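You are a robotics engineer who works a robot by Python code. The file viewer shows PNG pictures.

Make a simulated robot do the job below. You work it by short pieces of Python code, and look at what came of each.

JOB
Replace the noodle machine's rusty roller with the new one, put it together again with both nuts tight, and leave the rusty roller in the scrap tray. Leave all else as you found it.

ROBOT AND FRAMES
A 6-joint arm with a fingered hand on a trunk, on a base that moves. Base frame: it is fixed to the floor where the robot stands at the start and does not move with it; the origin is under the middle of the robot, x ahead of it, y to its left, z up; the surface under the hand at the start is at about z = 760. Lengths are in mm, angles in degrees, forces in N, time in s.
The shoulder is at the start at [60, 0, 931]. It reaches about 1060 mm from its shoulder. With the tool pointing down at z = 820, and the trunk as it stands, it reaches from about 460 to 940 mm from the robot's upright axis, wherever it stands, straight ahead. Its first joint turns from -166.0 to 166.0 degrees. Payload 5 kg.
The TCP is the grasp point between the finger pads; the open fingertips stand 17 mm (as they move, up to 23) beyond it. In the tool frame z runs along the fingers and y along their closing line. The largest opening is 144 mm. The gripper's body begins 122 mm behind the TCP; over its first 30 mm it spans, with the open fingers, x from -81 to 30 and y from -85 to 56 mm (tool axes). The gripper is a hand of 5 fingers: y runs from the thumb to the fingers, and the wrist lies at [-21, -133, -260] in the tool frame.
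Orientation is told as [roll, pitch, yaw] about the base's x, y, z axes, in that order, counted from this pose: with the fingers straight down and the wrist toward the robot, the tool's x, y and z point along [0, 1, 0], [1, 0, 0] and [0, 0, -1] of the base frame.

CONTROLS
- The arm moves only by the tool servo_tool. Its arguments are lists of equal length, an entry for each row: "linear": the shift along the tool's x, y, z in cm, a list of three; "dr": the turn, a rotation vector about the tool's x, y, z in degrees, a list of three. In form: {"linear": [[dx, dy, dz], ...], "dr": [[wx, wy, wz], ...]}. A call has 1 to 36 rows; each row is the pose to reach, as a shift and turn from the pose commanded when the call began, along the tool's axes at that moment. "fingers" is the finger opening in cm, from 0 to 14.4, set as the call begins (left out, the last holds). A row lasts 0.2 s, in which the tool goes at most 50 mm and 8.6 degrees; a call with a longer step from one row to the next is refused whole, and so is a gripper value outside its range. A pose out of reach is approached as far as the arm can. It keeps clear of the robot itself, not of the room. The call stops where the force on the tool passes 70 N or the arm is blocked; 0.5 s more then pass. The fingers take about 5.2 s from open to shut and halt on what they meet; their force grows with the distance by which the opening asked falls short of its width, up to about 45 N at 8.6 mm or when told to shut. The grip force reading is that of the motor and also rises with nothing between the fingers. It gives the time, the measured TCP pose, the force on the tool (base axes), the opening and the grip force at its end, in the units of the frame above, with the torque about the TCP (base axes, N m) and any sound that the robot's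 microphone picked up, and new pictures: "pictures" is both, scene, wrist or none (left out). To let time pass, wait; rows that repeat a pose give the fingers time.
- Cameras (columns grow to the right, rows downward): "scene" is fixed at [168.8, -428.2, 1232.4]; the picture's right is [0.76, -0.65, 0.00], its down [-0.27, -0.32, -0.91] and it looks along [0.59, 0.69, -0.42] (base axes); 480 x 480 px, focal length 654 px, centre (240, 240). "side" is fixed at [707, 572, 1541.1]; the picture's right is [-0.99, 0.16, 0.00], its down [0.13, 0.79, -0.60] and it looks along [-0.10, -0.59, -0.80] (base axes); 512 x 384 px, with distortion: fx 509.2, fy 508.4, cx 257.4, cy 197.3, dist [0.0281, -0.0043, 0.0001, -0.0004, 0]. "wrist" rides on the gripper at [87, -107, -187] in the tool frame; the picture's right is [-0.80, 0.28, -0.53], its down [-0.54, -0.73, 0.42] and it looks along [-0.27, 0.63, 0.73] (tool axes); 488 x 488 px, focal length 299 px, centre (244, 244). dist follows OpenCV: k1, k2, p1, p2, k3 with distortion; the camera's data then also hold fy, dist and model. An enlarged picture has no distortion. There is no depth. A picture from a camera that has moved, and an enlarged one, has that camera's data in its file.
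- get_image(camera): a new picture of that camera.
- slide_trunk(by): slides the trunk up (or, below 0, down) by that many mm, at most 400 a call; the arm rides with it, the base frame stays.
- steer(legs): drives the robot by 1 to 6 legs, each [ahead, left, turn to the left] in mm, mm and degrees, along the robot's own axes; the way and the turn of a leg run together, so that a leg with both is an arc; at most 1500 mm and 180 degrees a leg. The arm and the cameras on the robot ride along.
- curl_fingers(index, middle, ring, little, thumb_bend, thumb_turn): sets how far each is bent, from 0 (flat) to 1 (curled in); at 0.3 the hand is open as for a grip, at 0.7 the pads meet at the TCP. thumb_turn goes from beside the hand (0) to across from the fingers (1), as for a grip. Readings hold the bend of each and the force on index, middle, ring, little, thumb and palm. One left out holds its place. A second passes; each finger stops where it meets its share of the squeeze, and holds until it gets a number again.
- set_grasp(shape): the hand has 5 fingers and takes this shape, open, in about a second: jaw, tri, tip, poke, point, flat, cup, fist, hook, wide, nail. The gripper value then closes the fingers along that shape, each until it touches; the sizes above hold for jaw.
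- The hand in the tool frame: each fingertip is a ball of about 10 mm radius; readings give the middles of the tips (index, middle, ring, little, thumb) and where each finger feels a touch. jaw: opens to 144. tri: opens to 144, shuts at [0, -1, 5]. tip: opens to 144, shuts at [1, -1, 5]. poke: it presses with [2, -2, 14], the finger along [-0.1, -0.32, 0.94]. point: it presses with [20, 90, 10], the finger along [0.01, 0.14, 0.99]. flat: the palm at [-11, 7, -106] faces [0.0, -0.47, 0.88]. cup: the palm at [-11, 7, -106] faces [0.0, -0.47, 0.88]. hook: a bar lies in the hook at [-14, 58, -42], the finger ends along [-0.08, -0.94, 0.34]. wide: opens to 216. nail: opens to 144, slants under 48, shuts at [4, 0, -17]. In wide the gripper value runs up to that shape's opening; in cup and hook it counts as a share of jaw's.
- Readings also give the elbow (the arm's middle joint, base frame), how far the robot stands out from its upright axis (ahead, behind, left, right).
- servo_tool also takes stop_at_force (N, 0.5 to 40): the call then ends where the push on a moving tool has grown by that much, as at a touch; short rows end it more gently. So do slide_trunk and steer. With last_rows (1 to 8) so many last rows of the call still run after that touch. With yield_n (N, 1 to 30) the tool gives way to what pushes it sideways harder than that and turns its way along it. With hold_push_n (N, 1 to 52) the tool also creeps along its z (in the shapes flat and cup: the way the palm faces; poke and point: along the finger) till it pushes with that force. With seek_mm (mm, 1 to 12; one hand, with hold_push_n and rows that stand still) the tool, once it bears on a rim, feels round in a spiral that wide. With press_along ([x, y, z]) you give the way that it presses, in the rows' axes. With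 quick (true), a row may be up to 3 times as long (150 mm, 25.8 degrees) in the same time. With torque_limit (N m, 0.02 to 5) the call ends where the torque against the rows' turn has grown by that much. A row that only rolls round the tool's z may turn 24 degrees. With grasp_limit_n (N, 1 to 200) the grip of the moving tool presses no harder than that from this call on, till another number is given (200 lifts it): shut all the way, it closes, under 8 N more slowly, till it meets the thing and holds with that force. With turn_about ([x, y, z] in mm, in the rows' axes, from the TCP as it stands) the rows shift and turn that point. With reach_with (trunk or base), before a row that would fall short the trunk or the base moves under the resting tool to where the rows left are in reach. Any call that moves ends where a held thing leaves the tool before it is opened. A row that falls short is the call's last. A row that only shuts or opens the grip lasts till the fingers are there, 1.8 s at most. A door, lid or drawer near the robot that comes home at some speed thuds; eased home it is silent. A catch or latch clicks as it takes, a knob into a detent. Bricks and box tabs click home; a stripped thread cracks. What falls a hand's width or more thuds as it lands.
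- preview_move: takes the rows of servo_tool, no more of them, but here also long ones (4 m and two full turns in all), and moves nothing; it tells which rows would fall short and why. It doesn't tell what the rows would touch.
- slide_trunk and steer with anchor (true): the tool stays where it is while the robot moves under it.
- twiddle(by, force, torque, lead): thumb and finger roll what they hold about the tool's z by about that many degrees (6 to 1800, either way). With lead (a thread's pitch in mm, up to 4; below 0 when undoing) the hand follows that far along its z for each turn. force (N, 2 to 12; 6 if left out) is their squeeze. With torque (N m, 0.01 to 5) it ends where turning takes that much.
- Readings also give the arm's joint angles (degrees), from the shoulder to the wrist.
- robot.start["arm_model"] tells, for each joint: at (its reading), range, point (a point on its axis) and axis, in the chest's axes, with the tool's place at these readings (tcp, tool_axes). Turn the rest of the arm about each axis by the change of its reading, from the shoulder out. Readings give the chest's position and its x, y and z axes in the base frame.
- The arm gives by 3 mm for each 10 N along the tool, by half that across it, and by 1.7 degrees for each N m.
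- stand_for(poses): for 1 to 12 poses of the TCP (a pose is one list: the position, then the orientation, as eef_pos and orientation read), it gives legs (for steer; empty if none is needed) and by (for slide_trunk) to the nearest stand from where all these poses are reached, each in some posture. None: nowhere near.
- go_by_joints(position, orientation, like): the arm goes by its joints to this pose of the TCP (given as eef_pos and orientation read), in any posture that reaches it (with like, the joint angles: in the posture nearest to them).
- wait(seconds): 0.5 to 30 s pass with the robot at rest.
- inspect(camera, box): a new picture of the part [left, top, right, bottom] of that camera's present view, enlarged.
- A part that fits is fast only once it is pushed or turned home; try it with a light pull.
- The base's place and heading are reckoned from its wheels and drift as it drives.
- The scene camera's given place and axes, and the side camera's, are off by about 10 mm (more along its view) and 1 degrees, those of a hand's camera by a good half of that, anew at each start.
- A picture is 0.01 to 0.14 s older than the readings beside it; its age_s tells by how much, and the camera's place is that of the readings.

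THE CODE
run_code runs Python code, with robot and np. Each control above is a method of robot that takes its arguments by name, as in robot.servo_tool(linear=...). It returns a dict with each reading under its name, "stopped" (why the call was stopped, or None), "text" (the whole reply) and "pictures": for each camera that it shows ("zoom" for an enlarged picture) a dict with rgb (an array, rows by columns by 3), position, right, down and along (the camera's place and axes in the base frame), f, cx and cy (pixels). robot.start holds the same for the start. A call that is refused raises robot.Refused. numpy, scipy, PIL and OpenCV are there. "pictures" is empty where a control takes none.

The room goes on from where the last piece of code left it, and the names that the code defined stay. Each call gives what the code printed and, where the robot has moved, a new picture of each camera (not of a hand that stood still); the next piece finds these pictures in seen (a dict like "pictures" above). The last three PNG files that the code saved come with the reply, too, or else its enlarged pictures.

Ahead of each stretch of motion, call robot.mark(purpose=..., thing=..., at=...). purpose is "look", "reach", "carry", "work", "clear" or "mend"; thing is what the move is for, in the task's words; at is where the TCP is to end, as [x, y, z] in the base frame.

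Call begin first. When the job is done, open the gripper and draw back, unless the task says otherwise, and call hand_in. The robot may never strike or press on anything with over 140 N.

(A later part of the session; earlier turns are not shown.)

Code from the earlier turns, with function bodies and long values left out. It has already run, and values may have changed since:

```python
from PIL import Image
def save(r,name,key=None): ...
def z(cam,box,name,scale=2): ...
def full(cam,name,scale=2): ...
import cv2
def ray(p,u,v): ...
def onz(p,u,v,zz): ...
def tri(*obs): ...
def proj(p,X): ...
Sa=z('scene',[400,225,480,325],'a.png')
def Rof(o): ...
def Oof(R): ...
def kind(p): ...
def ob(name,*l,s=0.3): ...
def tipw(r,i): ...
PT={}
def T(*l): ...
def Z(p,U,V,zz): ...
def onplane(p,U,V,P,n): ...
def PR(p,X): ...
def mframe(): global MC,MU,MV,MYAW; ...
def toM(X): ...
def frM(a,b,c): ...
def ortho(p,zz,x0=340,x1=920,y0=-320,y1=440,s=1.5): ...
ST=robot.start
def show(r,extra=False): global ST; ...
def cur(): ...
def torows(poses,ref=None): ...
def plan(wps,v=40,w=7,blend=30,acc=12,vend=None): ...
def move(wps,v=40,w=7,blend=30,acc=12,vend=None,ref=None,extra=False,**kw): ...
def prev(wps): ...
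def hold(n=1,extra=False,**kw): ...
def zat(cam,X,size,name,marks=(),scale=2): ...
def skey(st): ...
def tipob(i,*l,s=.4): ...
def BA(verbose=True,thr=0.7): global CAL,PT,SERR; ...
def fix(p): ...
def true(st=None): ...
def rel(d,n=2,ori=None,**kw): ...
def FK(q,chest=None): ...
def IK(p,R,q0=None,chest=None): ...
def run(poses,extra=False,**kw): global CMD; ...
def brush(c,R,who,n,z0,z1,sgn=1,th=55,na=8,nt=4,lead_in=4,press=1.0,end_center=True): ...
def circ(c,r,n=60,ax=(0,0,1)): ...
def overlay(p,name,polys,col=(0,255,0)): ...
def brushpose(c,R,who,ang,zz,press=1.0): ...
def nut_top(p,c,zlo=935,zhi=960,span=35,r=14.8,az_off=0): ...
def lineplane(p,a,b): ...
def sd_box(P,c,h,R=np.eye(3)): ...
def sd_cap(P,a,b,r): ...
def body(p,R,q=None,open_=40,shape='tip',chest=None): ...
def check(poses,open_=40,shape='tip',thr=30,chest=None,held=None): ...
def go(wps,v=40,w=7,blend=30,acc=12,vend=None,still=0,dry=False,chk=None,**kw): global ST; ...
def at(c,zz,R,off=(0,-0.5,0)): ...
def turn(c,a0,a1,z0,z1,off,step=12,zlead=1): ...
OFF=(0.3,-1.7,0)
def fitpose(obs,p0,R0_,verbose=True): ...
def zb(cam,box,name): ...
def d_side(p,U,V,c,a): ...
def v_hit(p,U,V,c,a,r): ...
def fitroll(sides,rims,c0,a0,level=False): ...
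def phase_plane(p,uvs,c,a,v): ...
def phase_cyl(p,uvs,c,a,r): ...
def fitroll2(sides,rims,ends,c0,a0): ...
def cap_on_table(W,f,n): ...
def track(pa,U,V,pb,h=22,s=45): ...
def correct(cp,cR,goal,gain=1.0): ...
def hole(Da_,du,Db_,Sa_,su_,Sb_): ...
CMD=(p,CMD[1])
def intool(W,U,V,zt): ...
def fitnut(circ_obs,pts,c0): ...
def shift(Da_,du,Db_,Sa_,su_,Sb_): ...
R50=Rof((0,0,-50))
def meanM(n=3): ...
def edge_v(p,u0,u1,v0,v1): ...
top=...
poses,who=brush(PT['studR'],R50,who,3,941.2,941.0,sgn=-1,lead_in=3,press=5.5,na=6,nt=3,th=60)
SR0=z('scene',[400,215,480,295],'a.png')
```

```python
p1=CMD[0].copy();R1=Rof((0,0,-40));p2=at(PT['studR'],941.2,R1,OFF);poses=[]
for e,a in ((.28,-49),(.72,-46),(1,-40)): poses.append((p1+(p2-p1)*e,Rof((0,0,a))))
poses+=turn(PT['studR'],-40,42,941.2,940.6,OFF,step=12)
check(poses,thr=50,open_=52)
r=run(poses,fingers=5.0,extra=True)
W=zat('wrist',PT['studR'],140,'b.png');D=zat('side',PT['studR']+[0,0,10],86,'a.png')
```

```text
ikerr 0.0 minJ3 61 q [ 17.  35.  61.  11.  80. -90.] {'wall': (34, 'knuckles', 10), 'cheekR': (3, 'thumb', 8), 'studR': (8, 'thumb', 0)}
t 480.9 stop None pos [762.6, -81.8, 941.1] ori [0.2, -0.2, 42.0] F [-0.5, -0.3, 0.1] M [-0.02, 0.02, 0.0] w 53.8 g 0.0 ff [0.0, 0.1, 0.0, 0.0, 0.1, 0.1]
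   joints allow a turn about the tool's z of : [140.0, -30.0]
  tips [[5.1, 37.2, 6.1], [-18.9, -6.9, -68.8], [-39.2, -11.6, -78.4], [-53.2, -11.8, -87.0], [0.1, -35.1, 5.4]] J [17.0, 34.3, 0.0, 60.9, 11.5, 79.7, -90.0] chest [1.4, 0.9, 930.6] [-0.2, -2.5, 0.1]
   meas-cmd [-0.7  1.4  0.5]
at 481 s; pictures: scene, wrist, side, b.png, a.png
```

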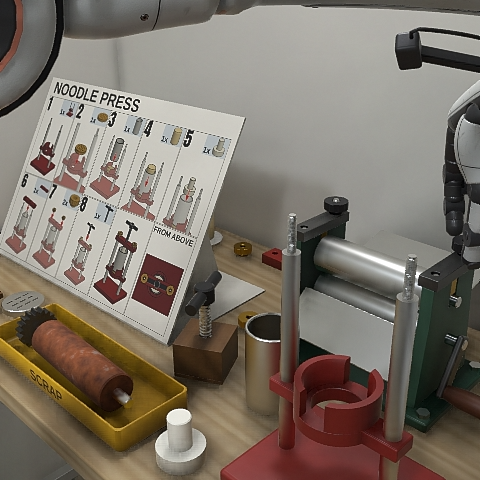

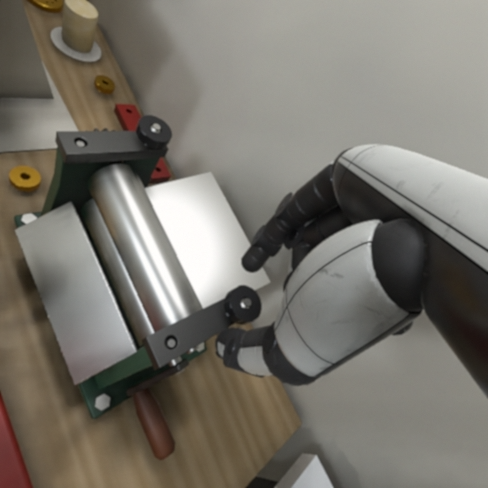

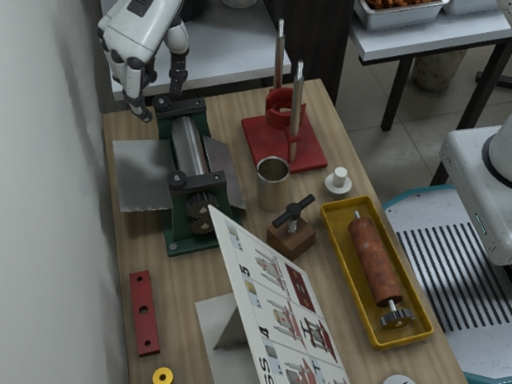

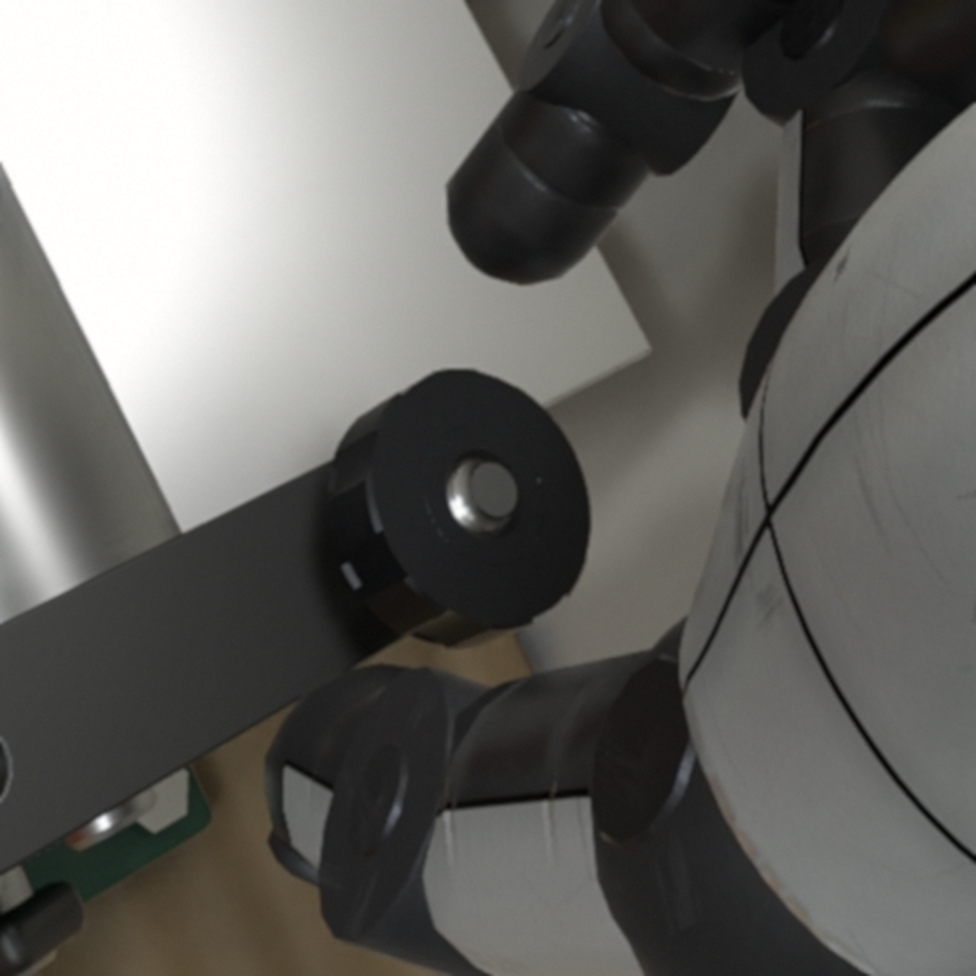

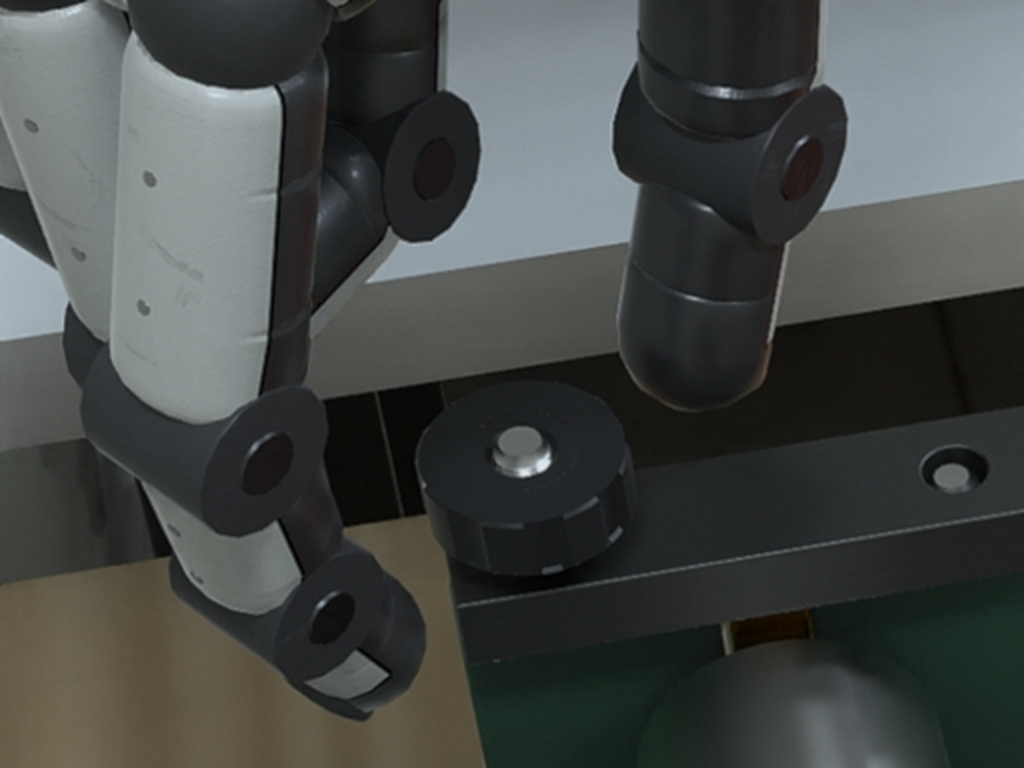

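```python
r=run([CMD],fingers=0,grasp_limit_n=32,extra=True)
if abs(r['fingertips'][0][0]-r['fingertips'][4][0])<10 and min(r['finger forces'][0],r['finger forces'][4])>8:
    poses=turn(PT['studR'],42,-58,940.6,940.4,OFF,step=5)
    r=run(poses,torque_limit=0.42,extra=True)
SR1=z('scene',[400,215,480,295],'a.png');print(nut_top(SR1,PT['studR'],span=22),nut_top(Sa,PT['studR'],span=22))
D=zat('side',PT['studR']+[0,0,10],86,'b.png')
```

```text
t 483.2 stop None pos [761.3, -84.0, 942.2] ori [0.3, 0.0, 41.8] F [-11.2, -1.7, -0.3] M [-0.02, 0.05, 0.01] w 33.4 g 32.1 ff [19.2, 0.0, 0.1, 0.1, 26.8, 0.0]
   mean force : [-2.7, -1.15, -0.05]
   touch : [[3.9, 13.6, 2.8], None, None, None, [-1.8, -13.3, 2.4]]
   joints allow a turn about the tool's z of : [140.0, -30.0]
  tips [[8.7, 19.4, 3.4], [-14.2, -6.0, -79.7], [-36.9, -8.7, -88.2], [-53.4, -9.3, -95.9], [-0.4, -21.4, 2.8]] J [17.1, 34.3, 0.0, 61.1, 11.3, 79.9, -90.0] chest [0.6, -0.1, 930.6] [-0.4, -2.6, 0.1]
   meas-cmd [-2.  -0.8  1.6]
t 487.8 stop None pos [764.2, -79.1, 939.7] ori [0.3, 0.0, -57.6] F [9.5, 10.5, -0.2] M [-0.04, -0.03, 0.2] w 31.6 g 31.5 ff [27.9, 0.0, 0.0, 0.1, 24.8, 0.0]
   touch : [[-0.6, 16.5, 2.8], None, None, None, [-5.4, -11.9, 3.1]]
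   joints allow a turn about the tool's z of : [40.0, -130.0]
  tips [[5.0, 19.6, 3.2], [-13.3, -3.7, -84.1], [-36.3, -5.9, -92.3], [-53.0, -8.1, -100.4], [-3.9, -20.0, 2.4]] J [-1.8, 28.1, 0.0, 70.4, -56.2, 76.5, 48.4] chest [1.8, 0.7, 930.9] [-0.2, -2.5, 0.1]
   meas-cmd [ 1.8  6.6 -0.7]
(937.4, 56.7) (937.55, 80.7)
at 488 s; pictures: scene, wrist, side, a.png, b.png
```

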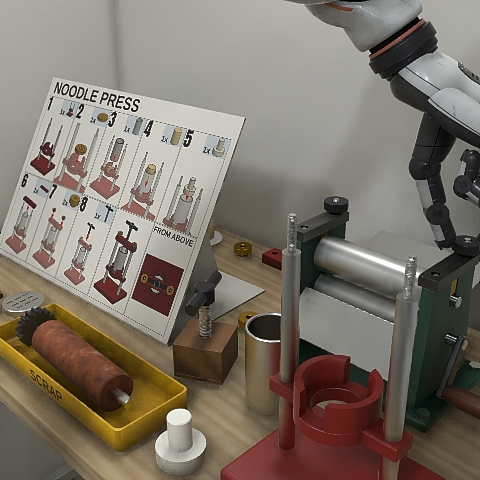

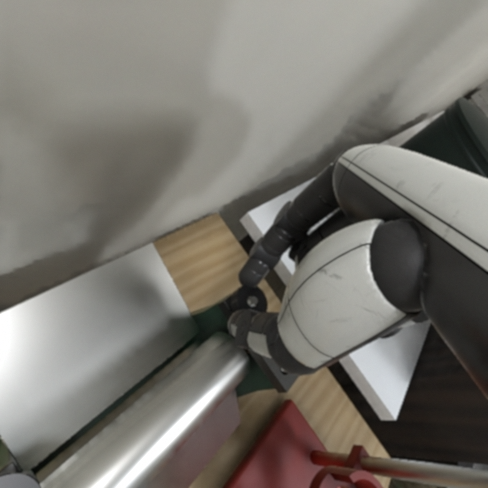

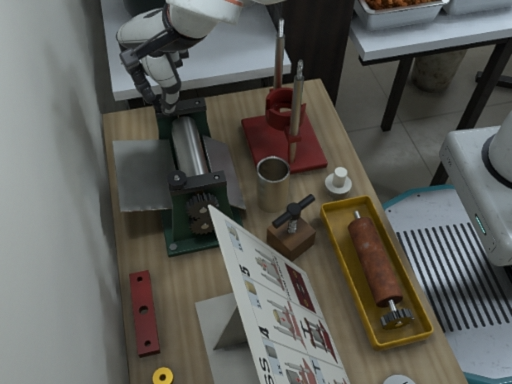

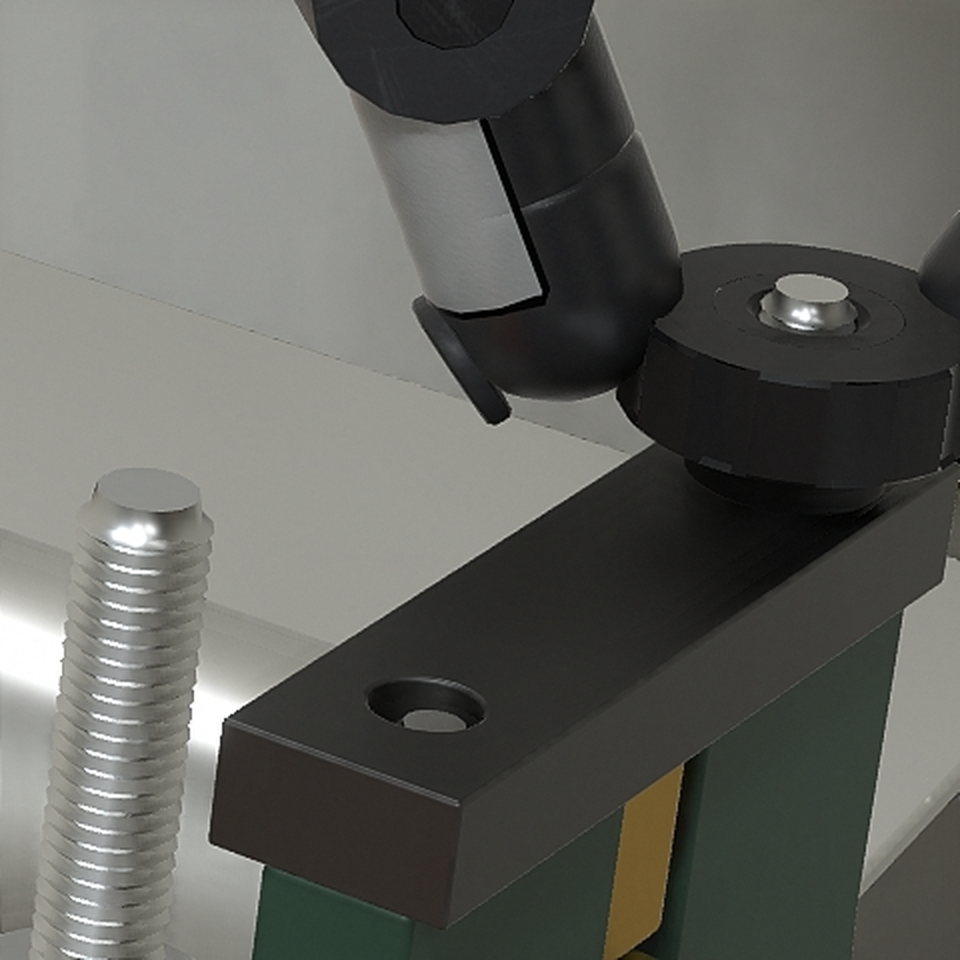

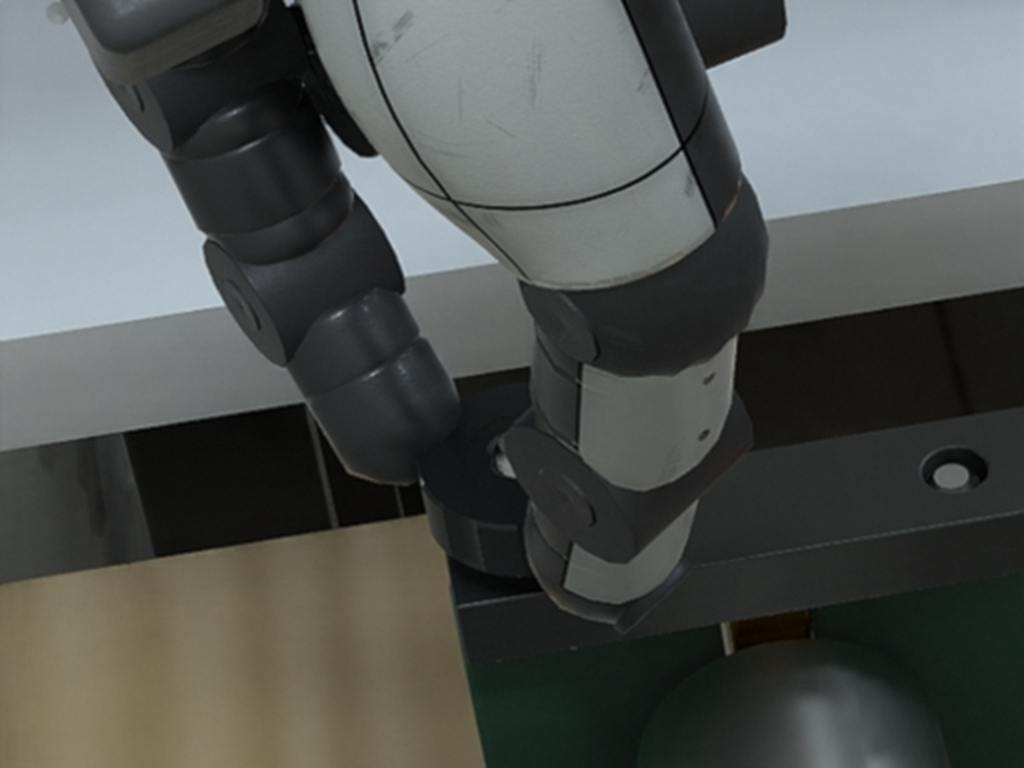

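```python
r=run([CMD],fingers=4.6,extra=True)
SR2=z('scene',[400,215,480,295],'a.png');print(nut_top(SR2,PT['studR'],span=22))
if max(r['finger forces'])<0.6:
    r=run(turn(PT['studR'],-58,8,940.4,940.5,OFF,step=15),extra=True)
W=zat('wrist',PT['studR'],140,'c.png');D=zat('side',PT['studR']+[0,0,10],86,'b.png')
```

```text
t 490.5 stop None pos [767.2, -78.1, 940.5] ori [0.2, 0.0, -56.9] F [-0.6, 0.3, 0.0] M [-0.01, -0.01, 0.0] w 47.3 g 0.1 ff [0.0, 0.1, 0.0, 0.0, 0.0, 0.0]
   mean force : [0.04, 1.04, -0.07]
   joints allow a turn about the tool's z of : [40.0, -130.0]
  tips [[0.8, 34.1, 6.1], [-13.5, -4.4, -69.8], [-35.7, -9.2, -80.0], [-51.7, -12.0, -87.7], [0.5, -33.6, 4.0]] J [-2.0, 28.4, 0.0, 70.1, -56.1, 76.2, 48.1] chest [1.1, -0.0, 930.9] [-0.2, -2.6, 0.1]
   meas-cmd [4.8 7.6 0.1]
(937.5, 61.9)
t 492.4 stop None pos [762.9, -82.0, 941.9] ori [-0.2, -0.2, 7.7] F [0.0, -0.1, -0.1] M [0.04, 0.01, -0.01] w 46.4 g 0.0 ff [0.1, 0.1, 0.0, 0.0, 0.0, 0.1]
   joints allow a turn about the tool's z of : [110.0, -60.0]
  tips [[0.0, 32.8, 6.2], [-11.7, -5.0, -67.1], [-35.0, -9.9, -78.6], [-51.7, -12.0, -87.7], [0.5, -33.6, 4.0]] J [11.9, 22.9, 0.0, 77.9, 2.6, 52.1, -41.4] chest [1.0, -0.2, 930.9] [-0.2, -2.5, 0.1]
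   meas-cmd [-0.6  2.2  1.4]
at 492 s; pictures: scene, wrist, side, a.png, c.png, b.png
```

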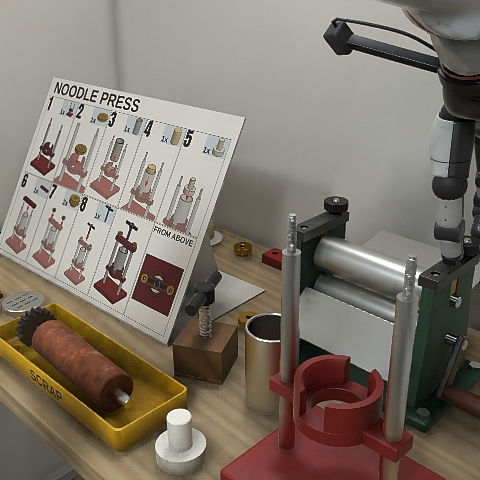

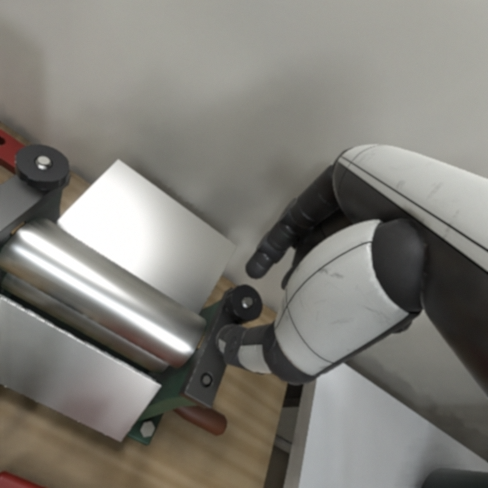

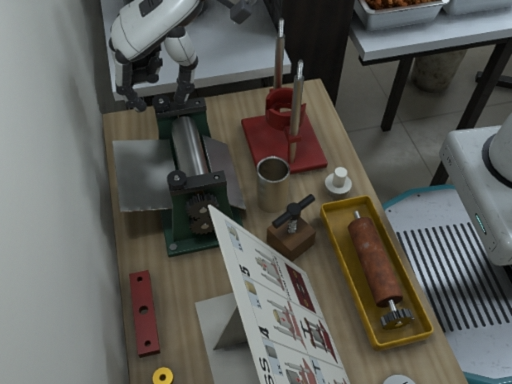

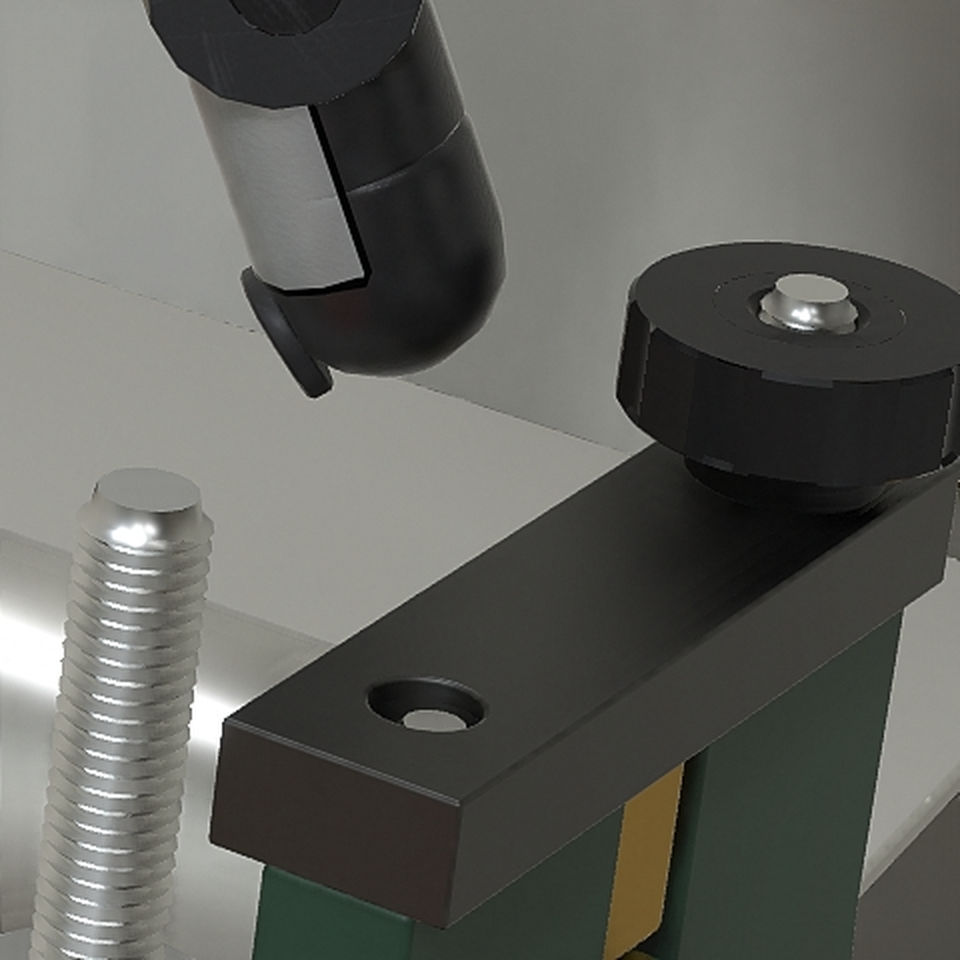

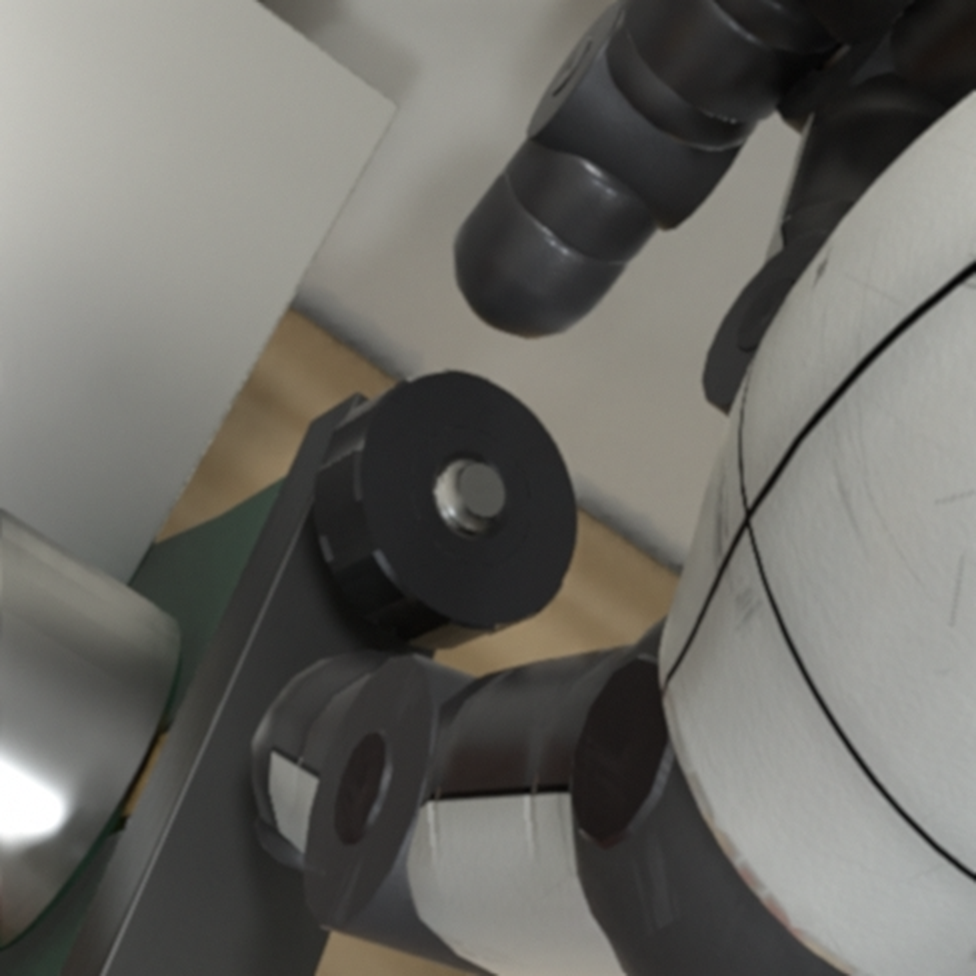

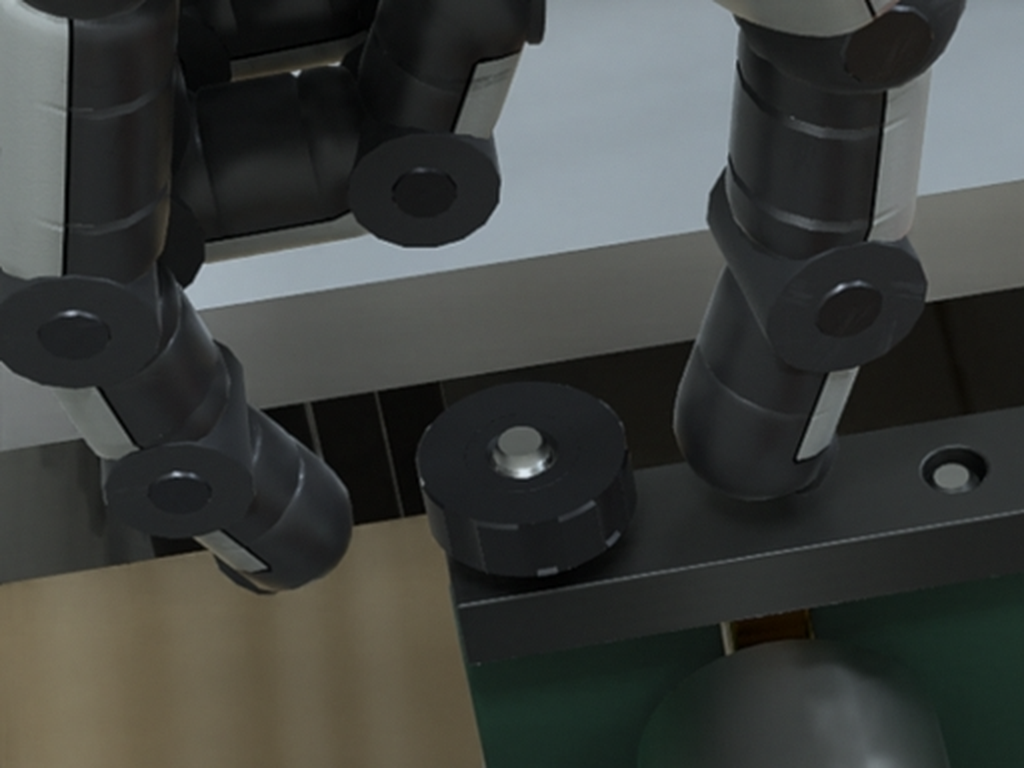

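```python
print(intool(W,481,487,1.5),intool(W,481,487,2.1),intool(W,481,487,0.8))
print(Sa['cx'],Sa['cy'],Sa['f'],SR2['cx'],SR2['cy'],SR2['f'])
def resample(p,ref):
    s=ref['f']/p['f'];M=np.array([[s,0,ref['cx']-.5-s*(p['cx']-.5)],[0,s,ref['cy']-.5-s*(p['cy']-.5)]])
    return dict(ref,rgb=cv2.warpAffine(p['rgb'],M,(480,480),flags=cv2.INTER_CUBIC))
SaR=resample(Sa,SR2);ims=[]
for n,p in [('Sa',SaR),('SR0',SR0),('SR1',SR1),('SR2',SR2)]:
    print(n,round(edge_v(p,400,425,113,133),3))
    c=p['rgb'][110:270,300:480].astype(float);c=np.clip((c/80)**.8*255,0,255).astype(np.uint8);ims.append(np.array(Image.fromarray(c).resize((540,480),Image.LANCZOS)))
Image.fromarray(np.vstack([np.hstack(ims[:2]),np.hstack(ims[2:4])])).save('b.png')
```

```text
[-0.9  -2.35  1.5 ] [-1.18 -1.98  2.1 ] [-0.57 -2.77  0.8 ]
-672.0 72.0 3136.7 -960.0 150.0 3920.8
Sa 123.478
SR0 122.807
SR1 124.368
SR2 123.739
at 492 s; pictures: b.png
```

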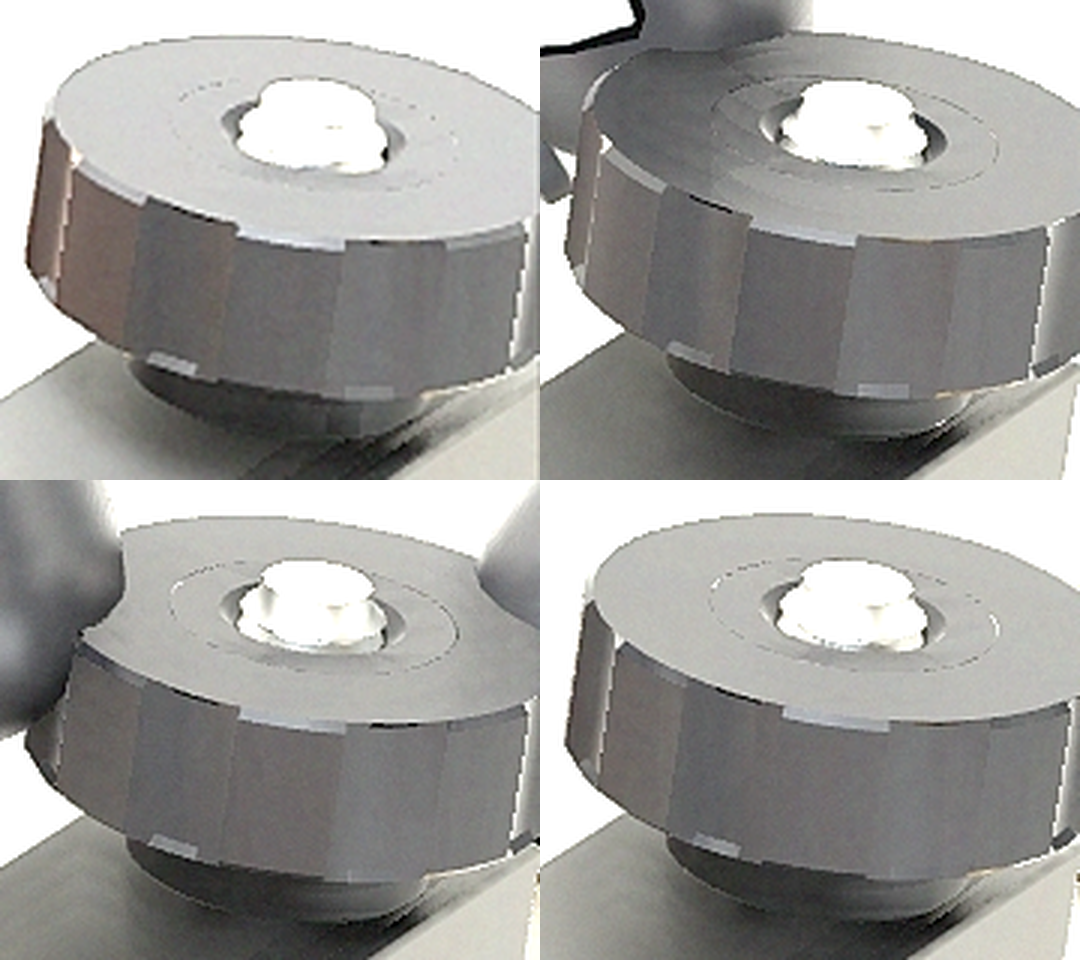

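```python
cT=PT['studR']+np.array([-0.2,-1.3,0]);R8=Rof((0,0,8))
r=run([(at(cT,940.2,R8,OFF),R8)]*9,fingers=0,grasp_limit_n=30,extra=True)
if abs(r['fingertips'][0][0]-r['fingertips'][4][0])<7 and min(r['finger forces'][0],r['finger forces'][4])>5 and np.hypot(*r['wrist_force'][:2])<8:
    poses=turn(cT,8,-62,940.2,940.2,OFF,step=4.5)
    r=run(poses,torque_limit=0.42,extra=True)
SR3=z('scene',[400,215,480,295],'a.png');print(nut_top(SR3,PT['studR'],span=22),edge_v(SR3,400,425,113,133))
D=zat('side',PT['studR']+[0,0,10],86,'b.png')
```

```text
t 494.6 stop None pos [762.1, -85.9, 941.2] ori [-0.2, 0.1, 7.7] F [-4.7, -1.4, 0.3] M [-0.04, -0.02, -0.05] w 25.9 g 29.8 ff [24.0, 0.0, 0.0, 0.0, 29.0, 0.0]
   mean force : [-1.51, -0.36, 0.3]
   touch : [[7.3, 11.5, 4.3], None, None, None, [1.7, -15.2, 4.9]]
   joints allow a turn about the tool's z of : [110.0, -60.0]
  tips [[10.1, 17.9, 5.5], [-12.4, -5.1, -82.0], [-34.3, -7.7, -92.2], [-52.2, -7.8, -98.9], [-0.3, -23.0, 3.6]] J [12.2, 23.2, 0.0, 77.6, 2.8, 52.6, -42.1] chest [0.7, -0.4, 930.9] [-0.3, -2.6, 0.1]
   meas-cmd [-1.2 -0.4  1. ]
(959.9, 1.7) 128.0795452689117
at 495 s; pictures: scene, wrist, side, a.png, b.png
```

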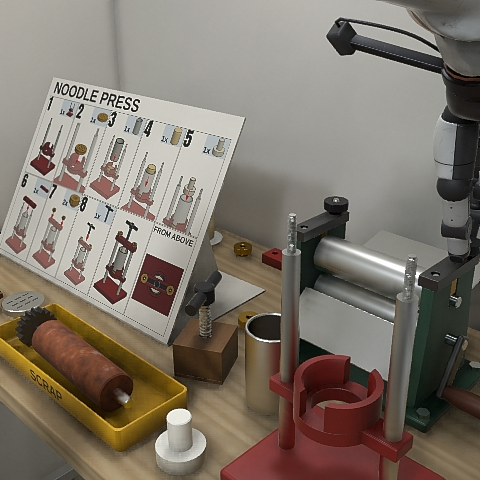

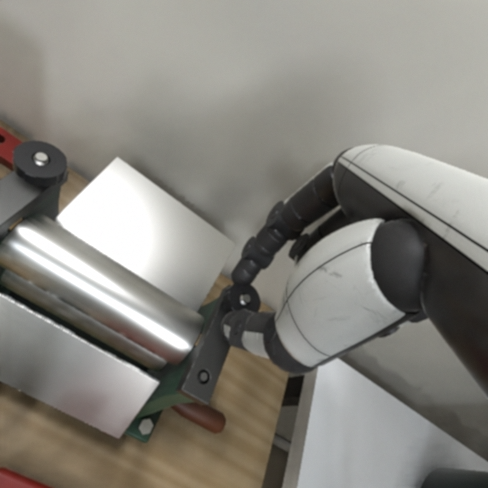

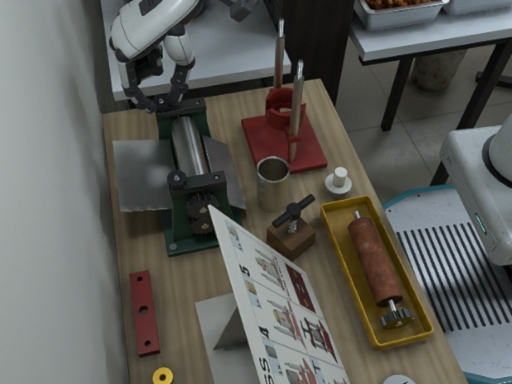

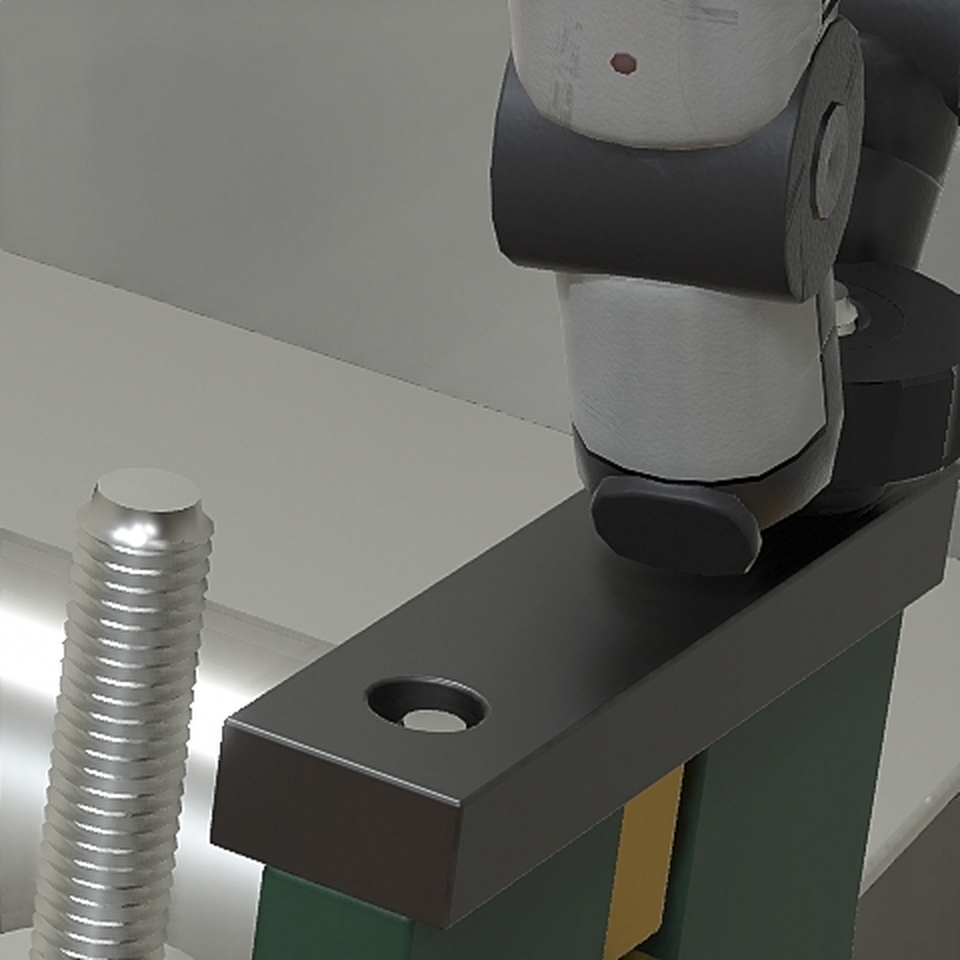

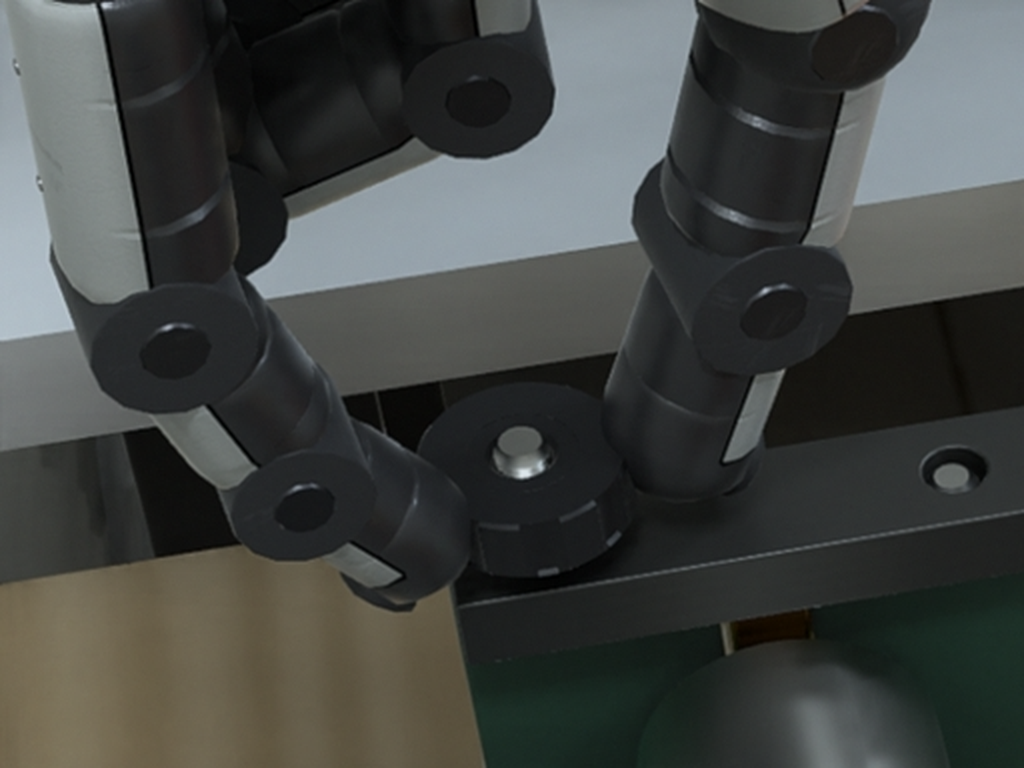

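```python
off2=np.array([3.0,-2.2,0]);poses=[]
base_=turn(cT,8,-50,940.2,940.0,OFF,step=4.5)
for i,(p,R) in enumerate(base_):
    e=min(1,(i+1)/4);poses.append((at(cT,p[2],R,np.array(OFF)*(1-e)+off2*e),R))
r=run(poses,torque_limit=0.48,extra=True)
SR3=z('scene',[400,215,480,295],'a.png');print(nut_top(SR3,PT['studR'],span=22),edge_v(SR3,400,425,113,133))
D=zat('side',PT['studR']+[0,0,10],86,'b.png')
```

```text
t 499.4 stop None pos [772.0, -76.7, 941.2] ori [0.9, -0.1, -49.2] F [42.3, 21.6, -0.1] M [0.13, -0.09, 0.33] w 15.9 g 30.0 ff [41.6, 0.0, 0.0, 0.1, 15.2, 0.0]
   touch : [[-1.8, 6.9, 2.9], None, None, None, [3.2, 1.7, 4.8]]
   joints allow a turn about the tool's z of : [50.0, -120.0]
  tips [[4.7, 10.9, 3.0], [-11.9, -3.1, -83.1], [-36.8, -7.4, -93.3], [-52.0, -8.0, -100.2], [9.1, 4.5, -4.9]] J [-0.5, 25.7, 0.0, 73.7, -50.8, 68.3, 43.1] chest [5.1, 3.1, 930.2] [-0.1, -2.5, 0.1]
   meas-cmd [11.3 12.3  1.2]
(937.45, 3.6) 126.74285207479411
at 499 s; pictures: scene, wrist, side, a.png, b.png
```

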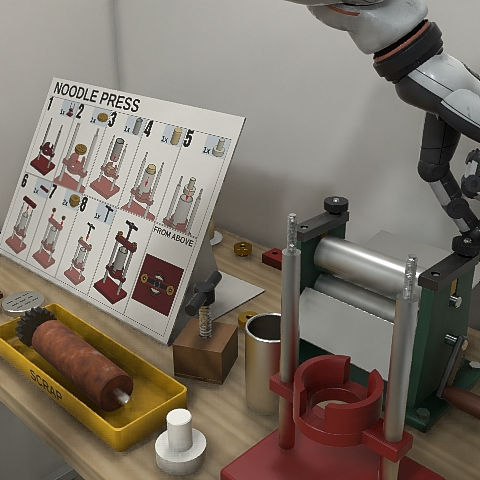

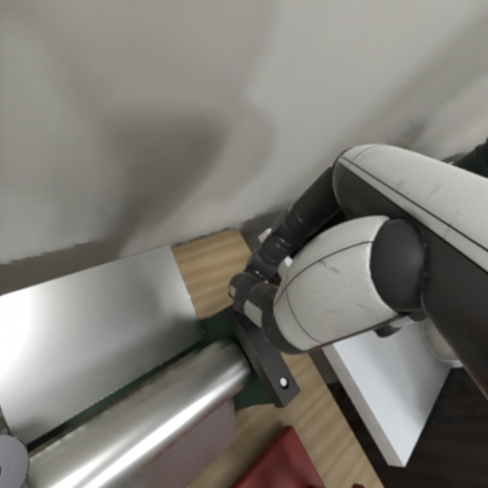

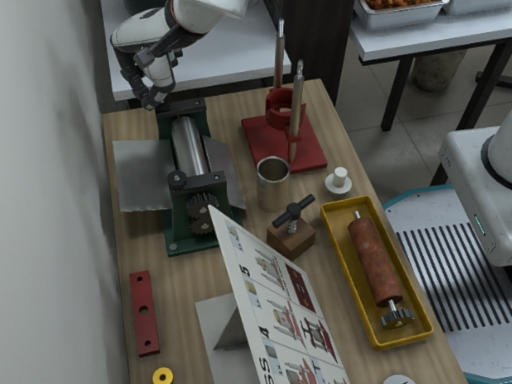

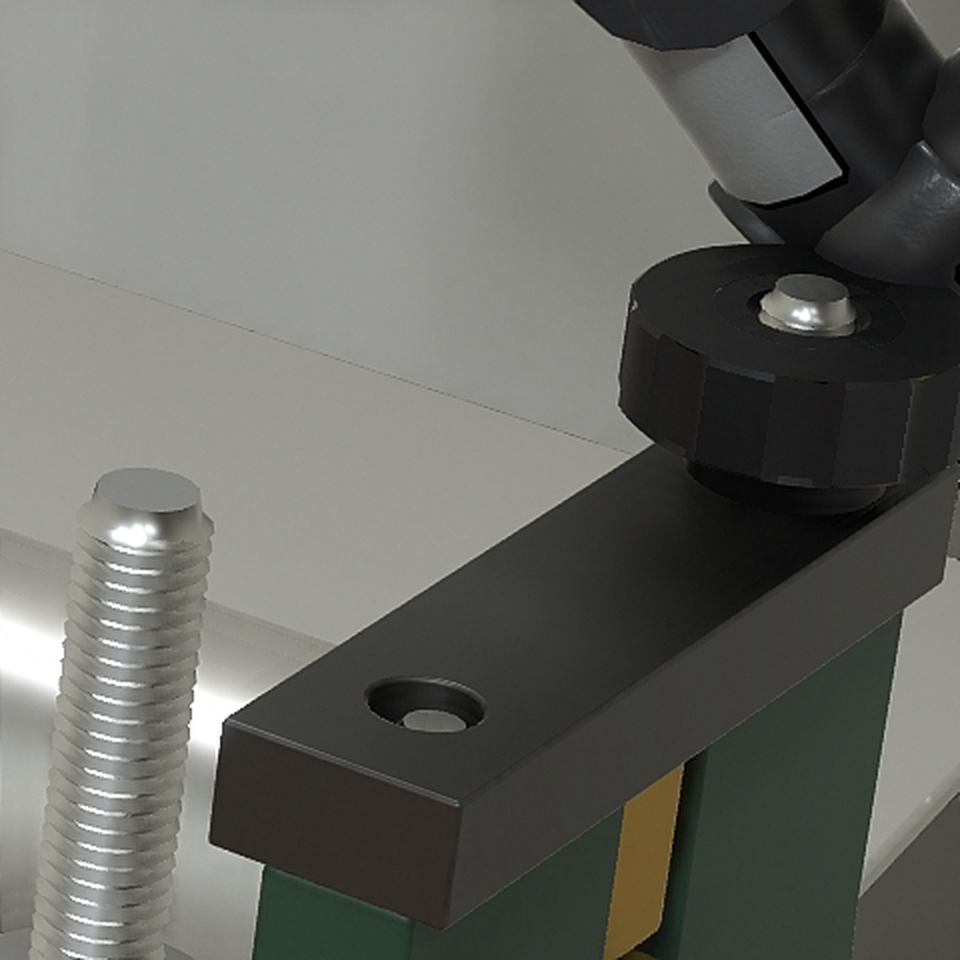

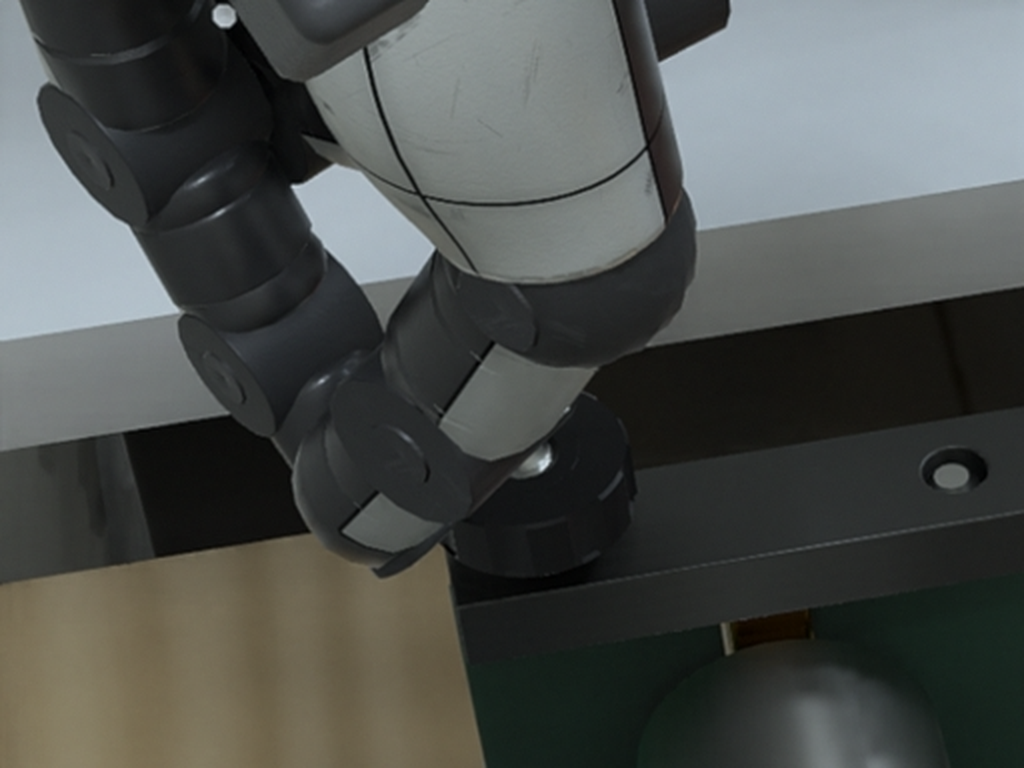

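```python
robot.mark(purpose='mend',thing='right nut',at=[778,-74,941])
p0=CMD[0].copy();R_=CMD[1]
r=run([(p0+np.array([17,14,0.6])*e,R_) for e in (.3,.7,1)],extra=True)
SR4=z('scene',[400,215,480,295],'a.png');print(nut_top(SR4,PT['studR'],span=22),edge_v(SR4,400,425,113,133))
D=zat('side',PT['studR']+[0,0,10],86,'b.png')
```

```text
t 501.0 stop stopped in row 3: the held thing left the tool; the commanded pose is now the measured one pos [778.6, -72.2, 941.9] ori [-0.1, 0.1, -50.2] F [1.1, 2.6, 1.0] M [-0.03, -0.02, -0.02] w 0.0 g 29.8 ff [0.0, 0.0, 0.0, 0.0, 0.0, 0.0]
   joints allow a turn about the tool's z of : [40.0, -110.0]
   stopped in row 3 : the held thing left the tool; the commanded pose is now the measured one
  tips [[1.5, 7.0, 6.0], [-11.9, -5.8, -70.4], [-35.4, -9.6, -81.4], [-51.3, -12.1, -89.7], [3.6, -7.6, 4.3]] J [-1.4, 28.7, 0.0, 69.4, -52.5, 72.0, 42.4] chest [1.6, 0.1, 930.7] [-0.2, -2.5, 0.1]
(937.4, 8.1) 124.04746344836457
at 501 s; pictures: scene, wrist, side, a.png, b.png
```

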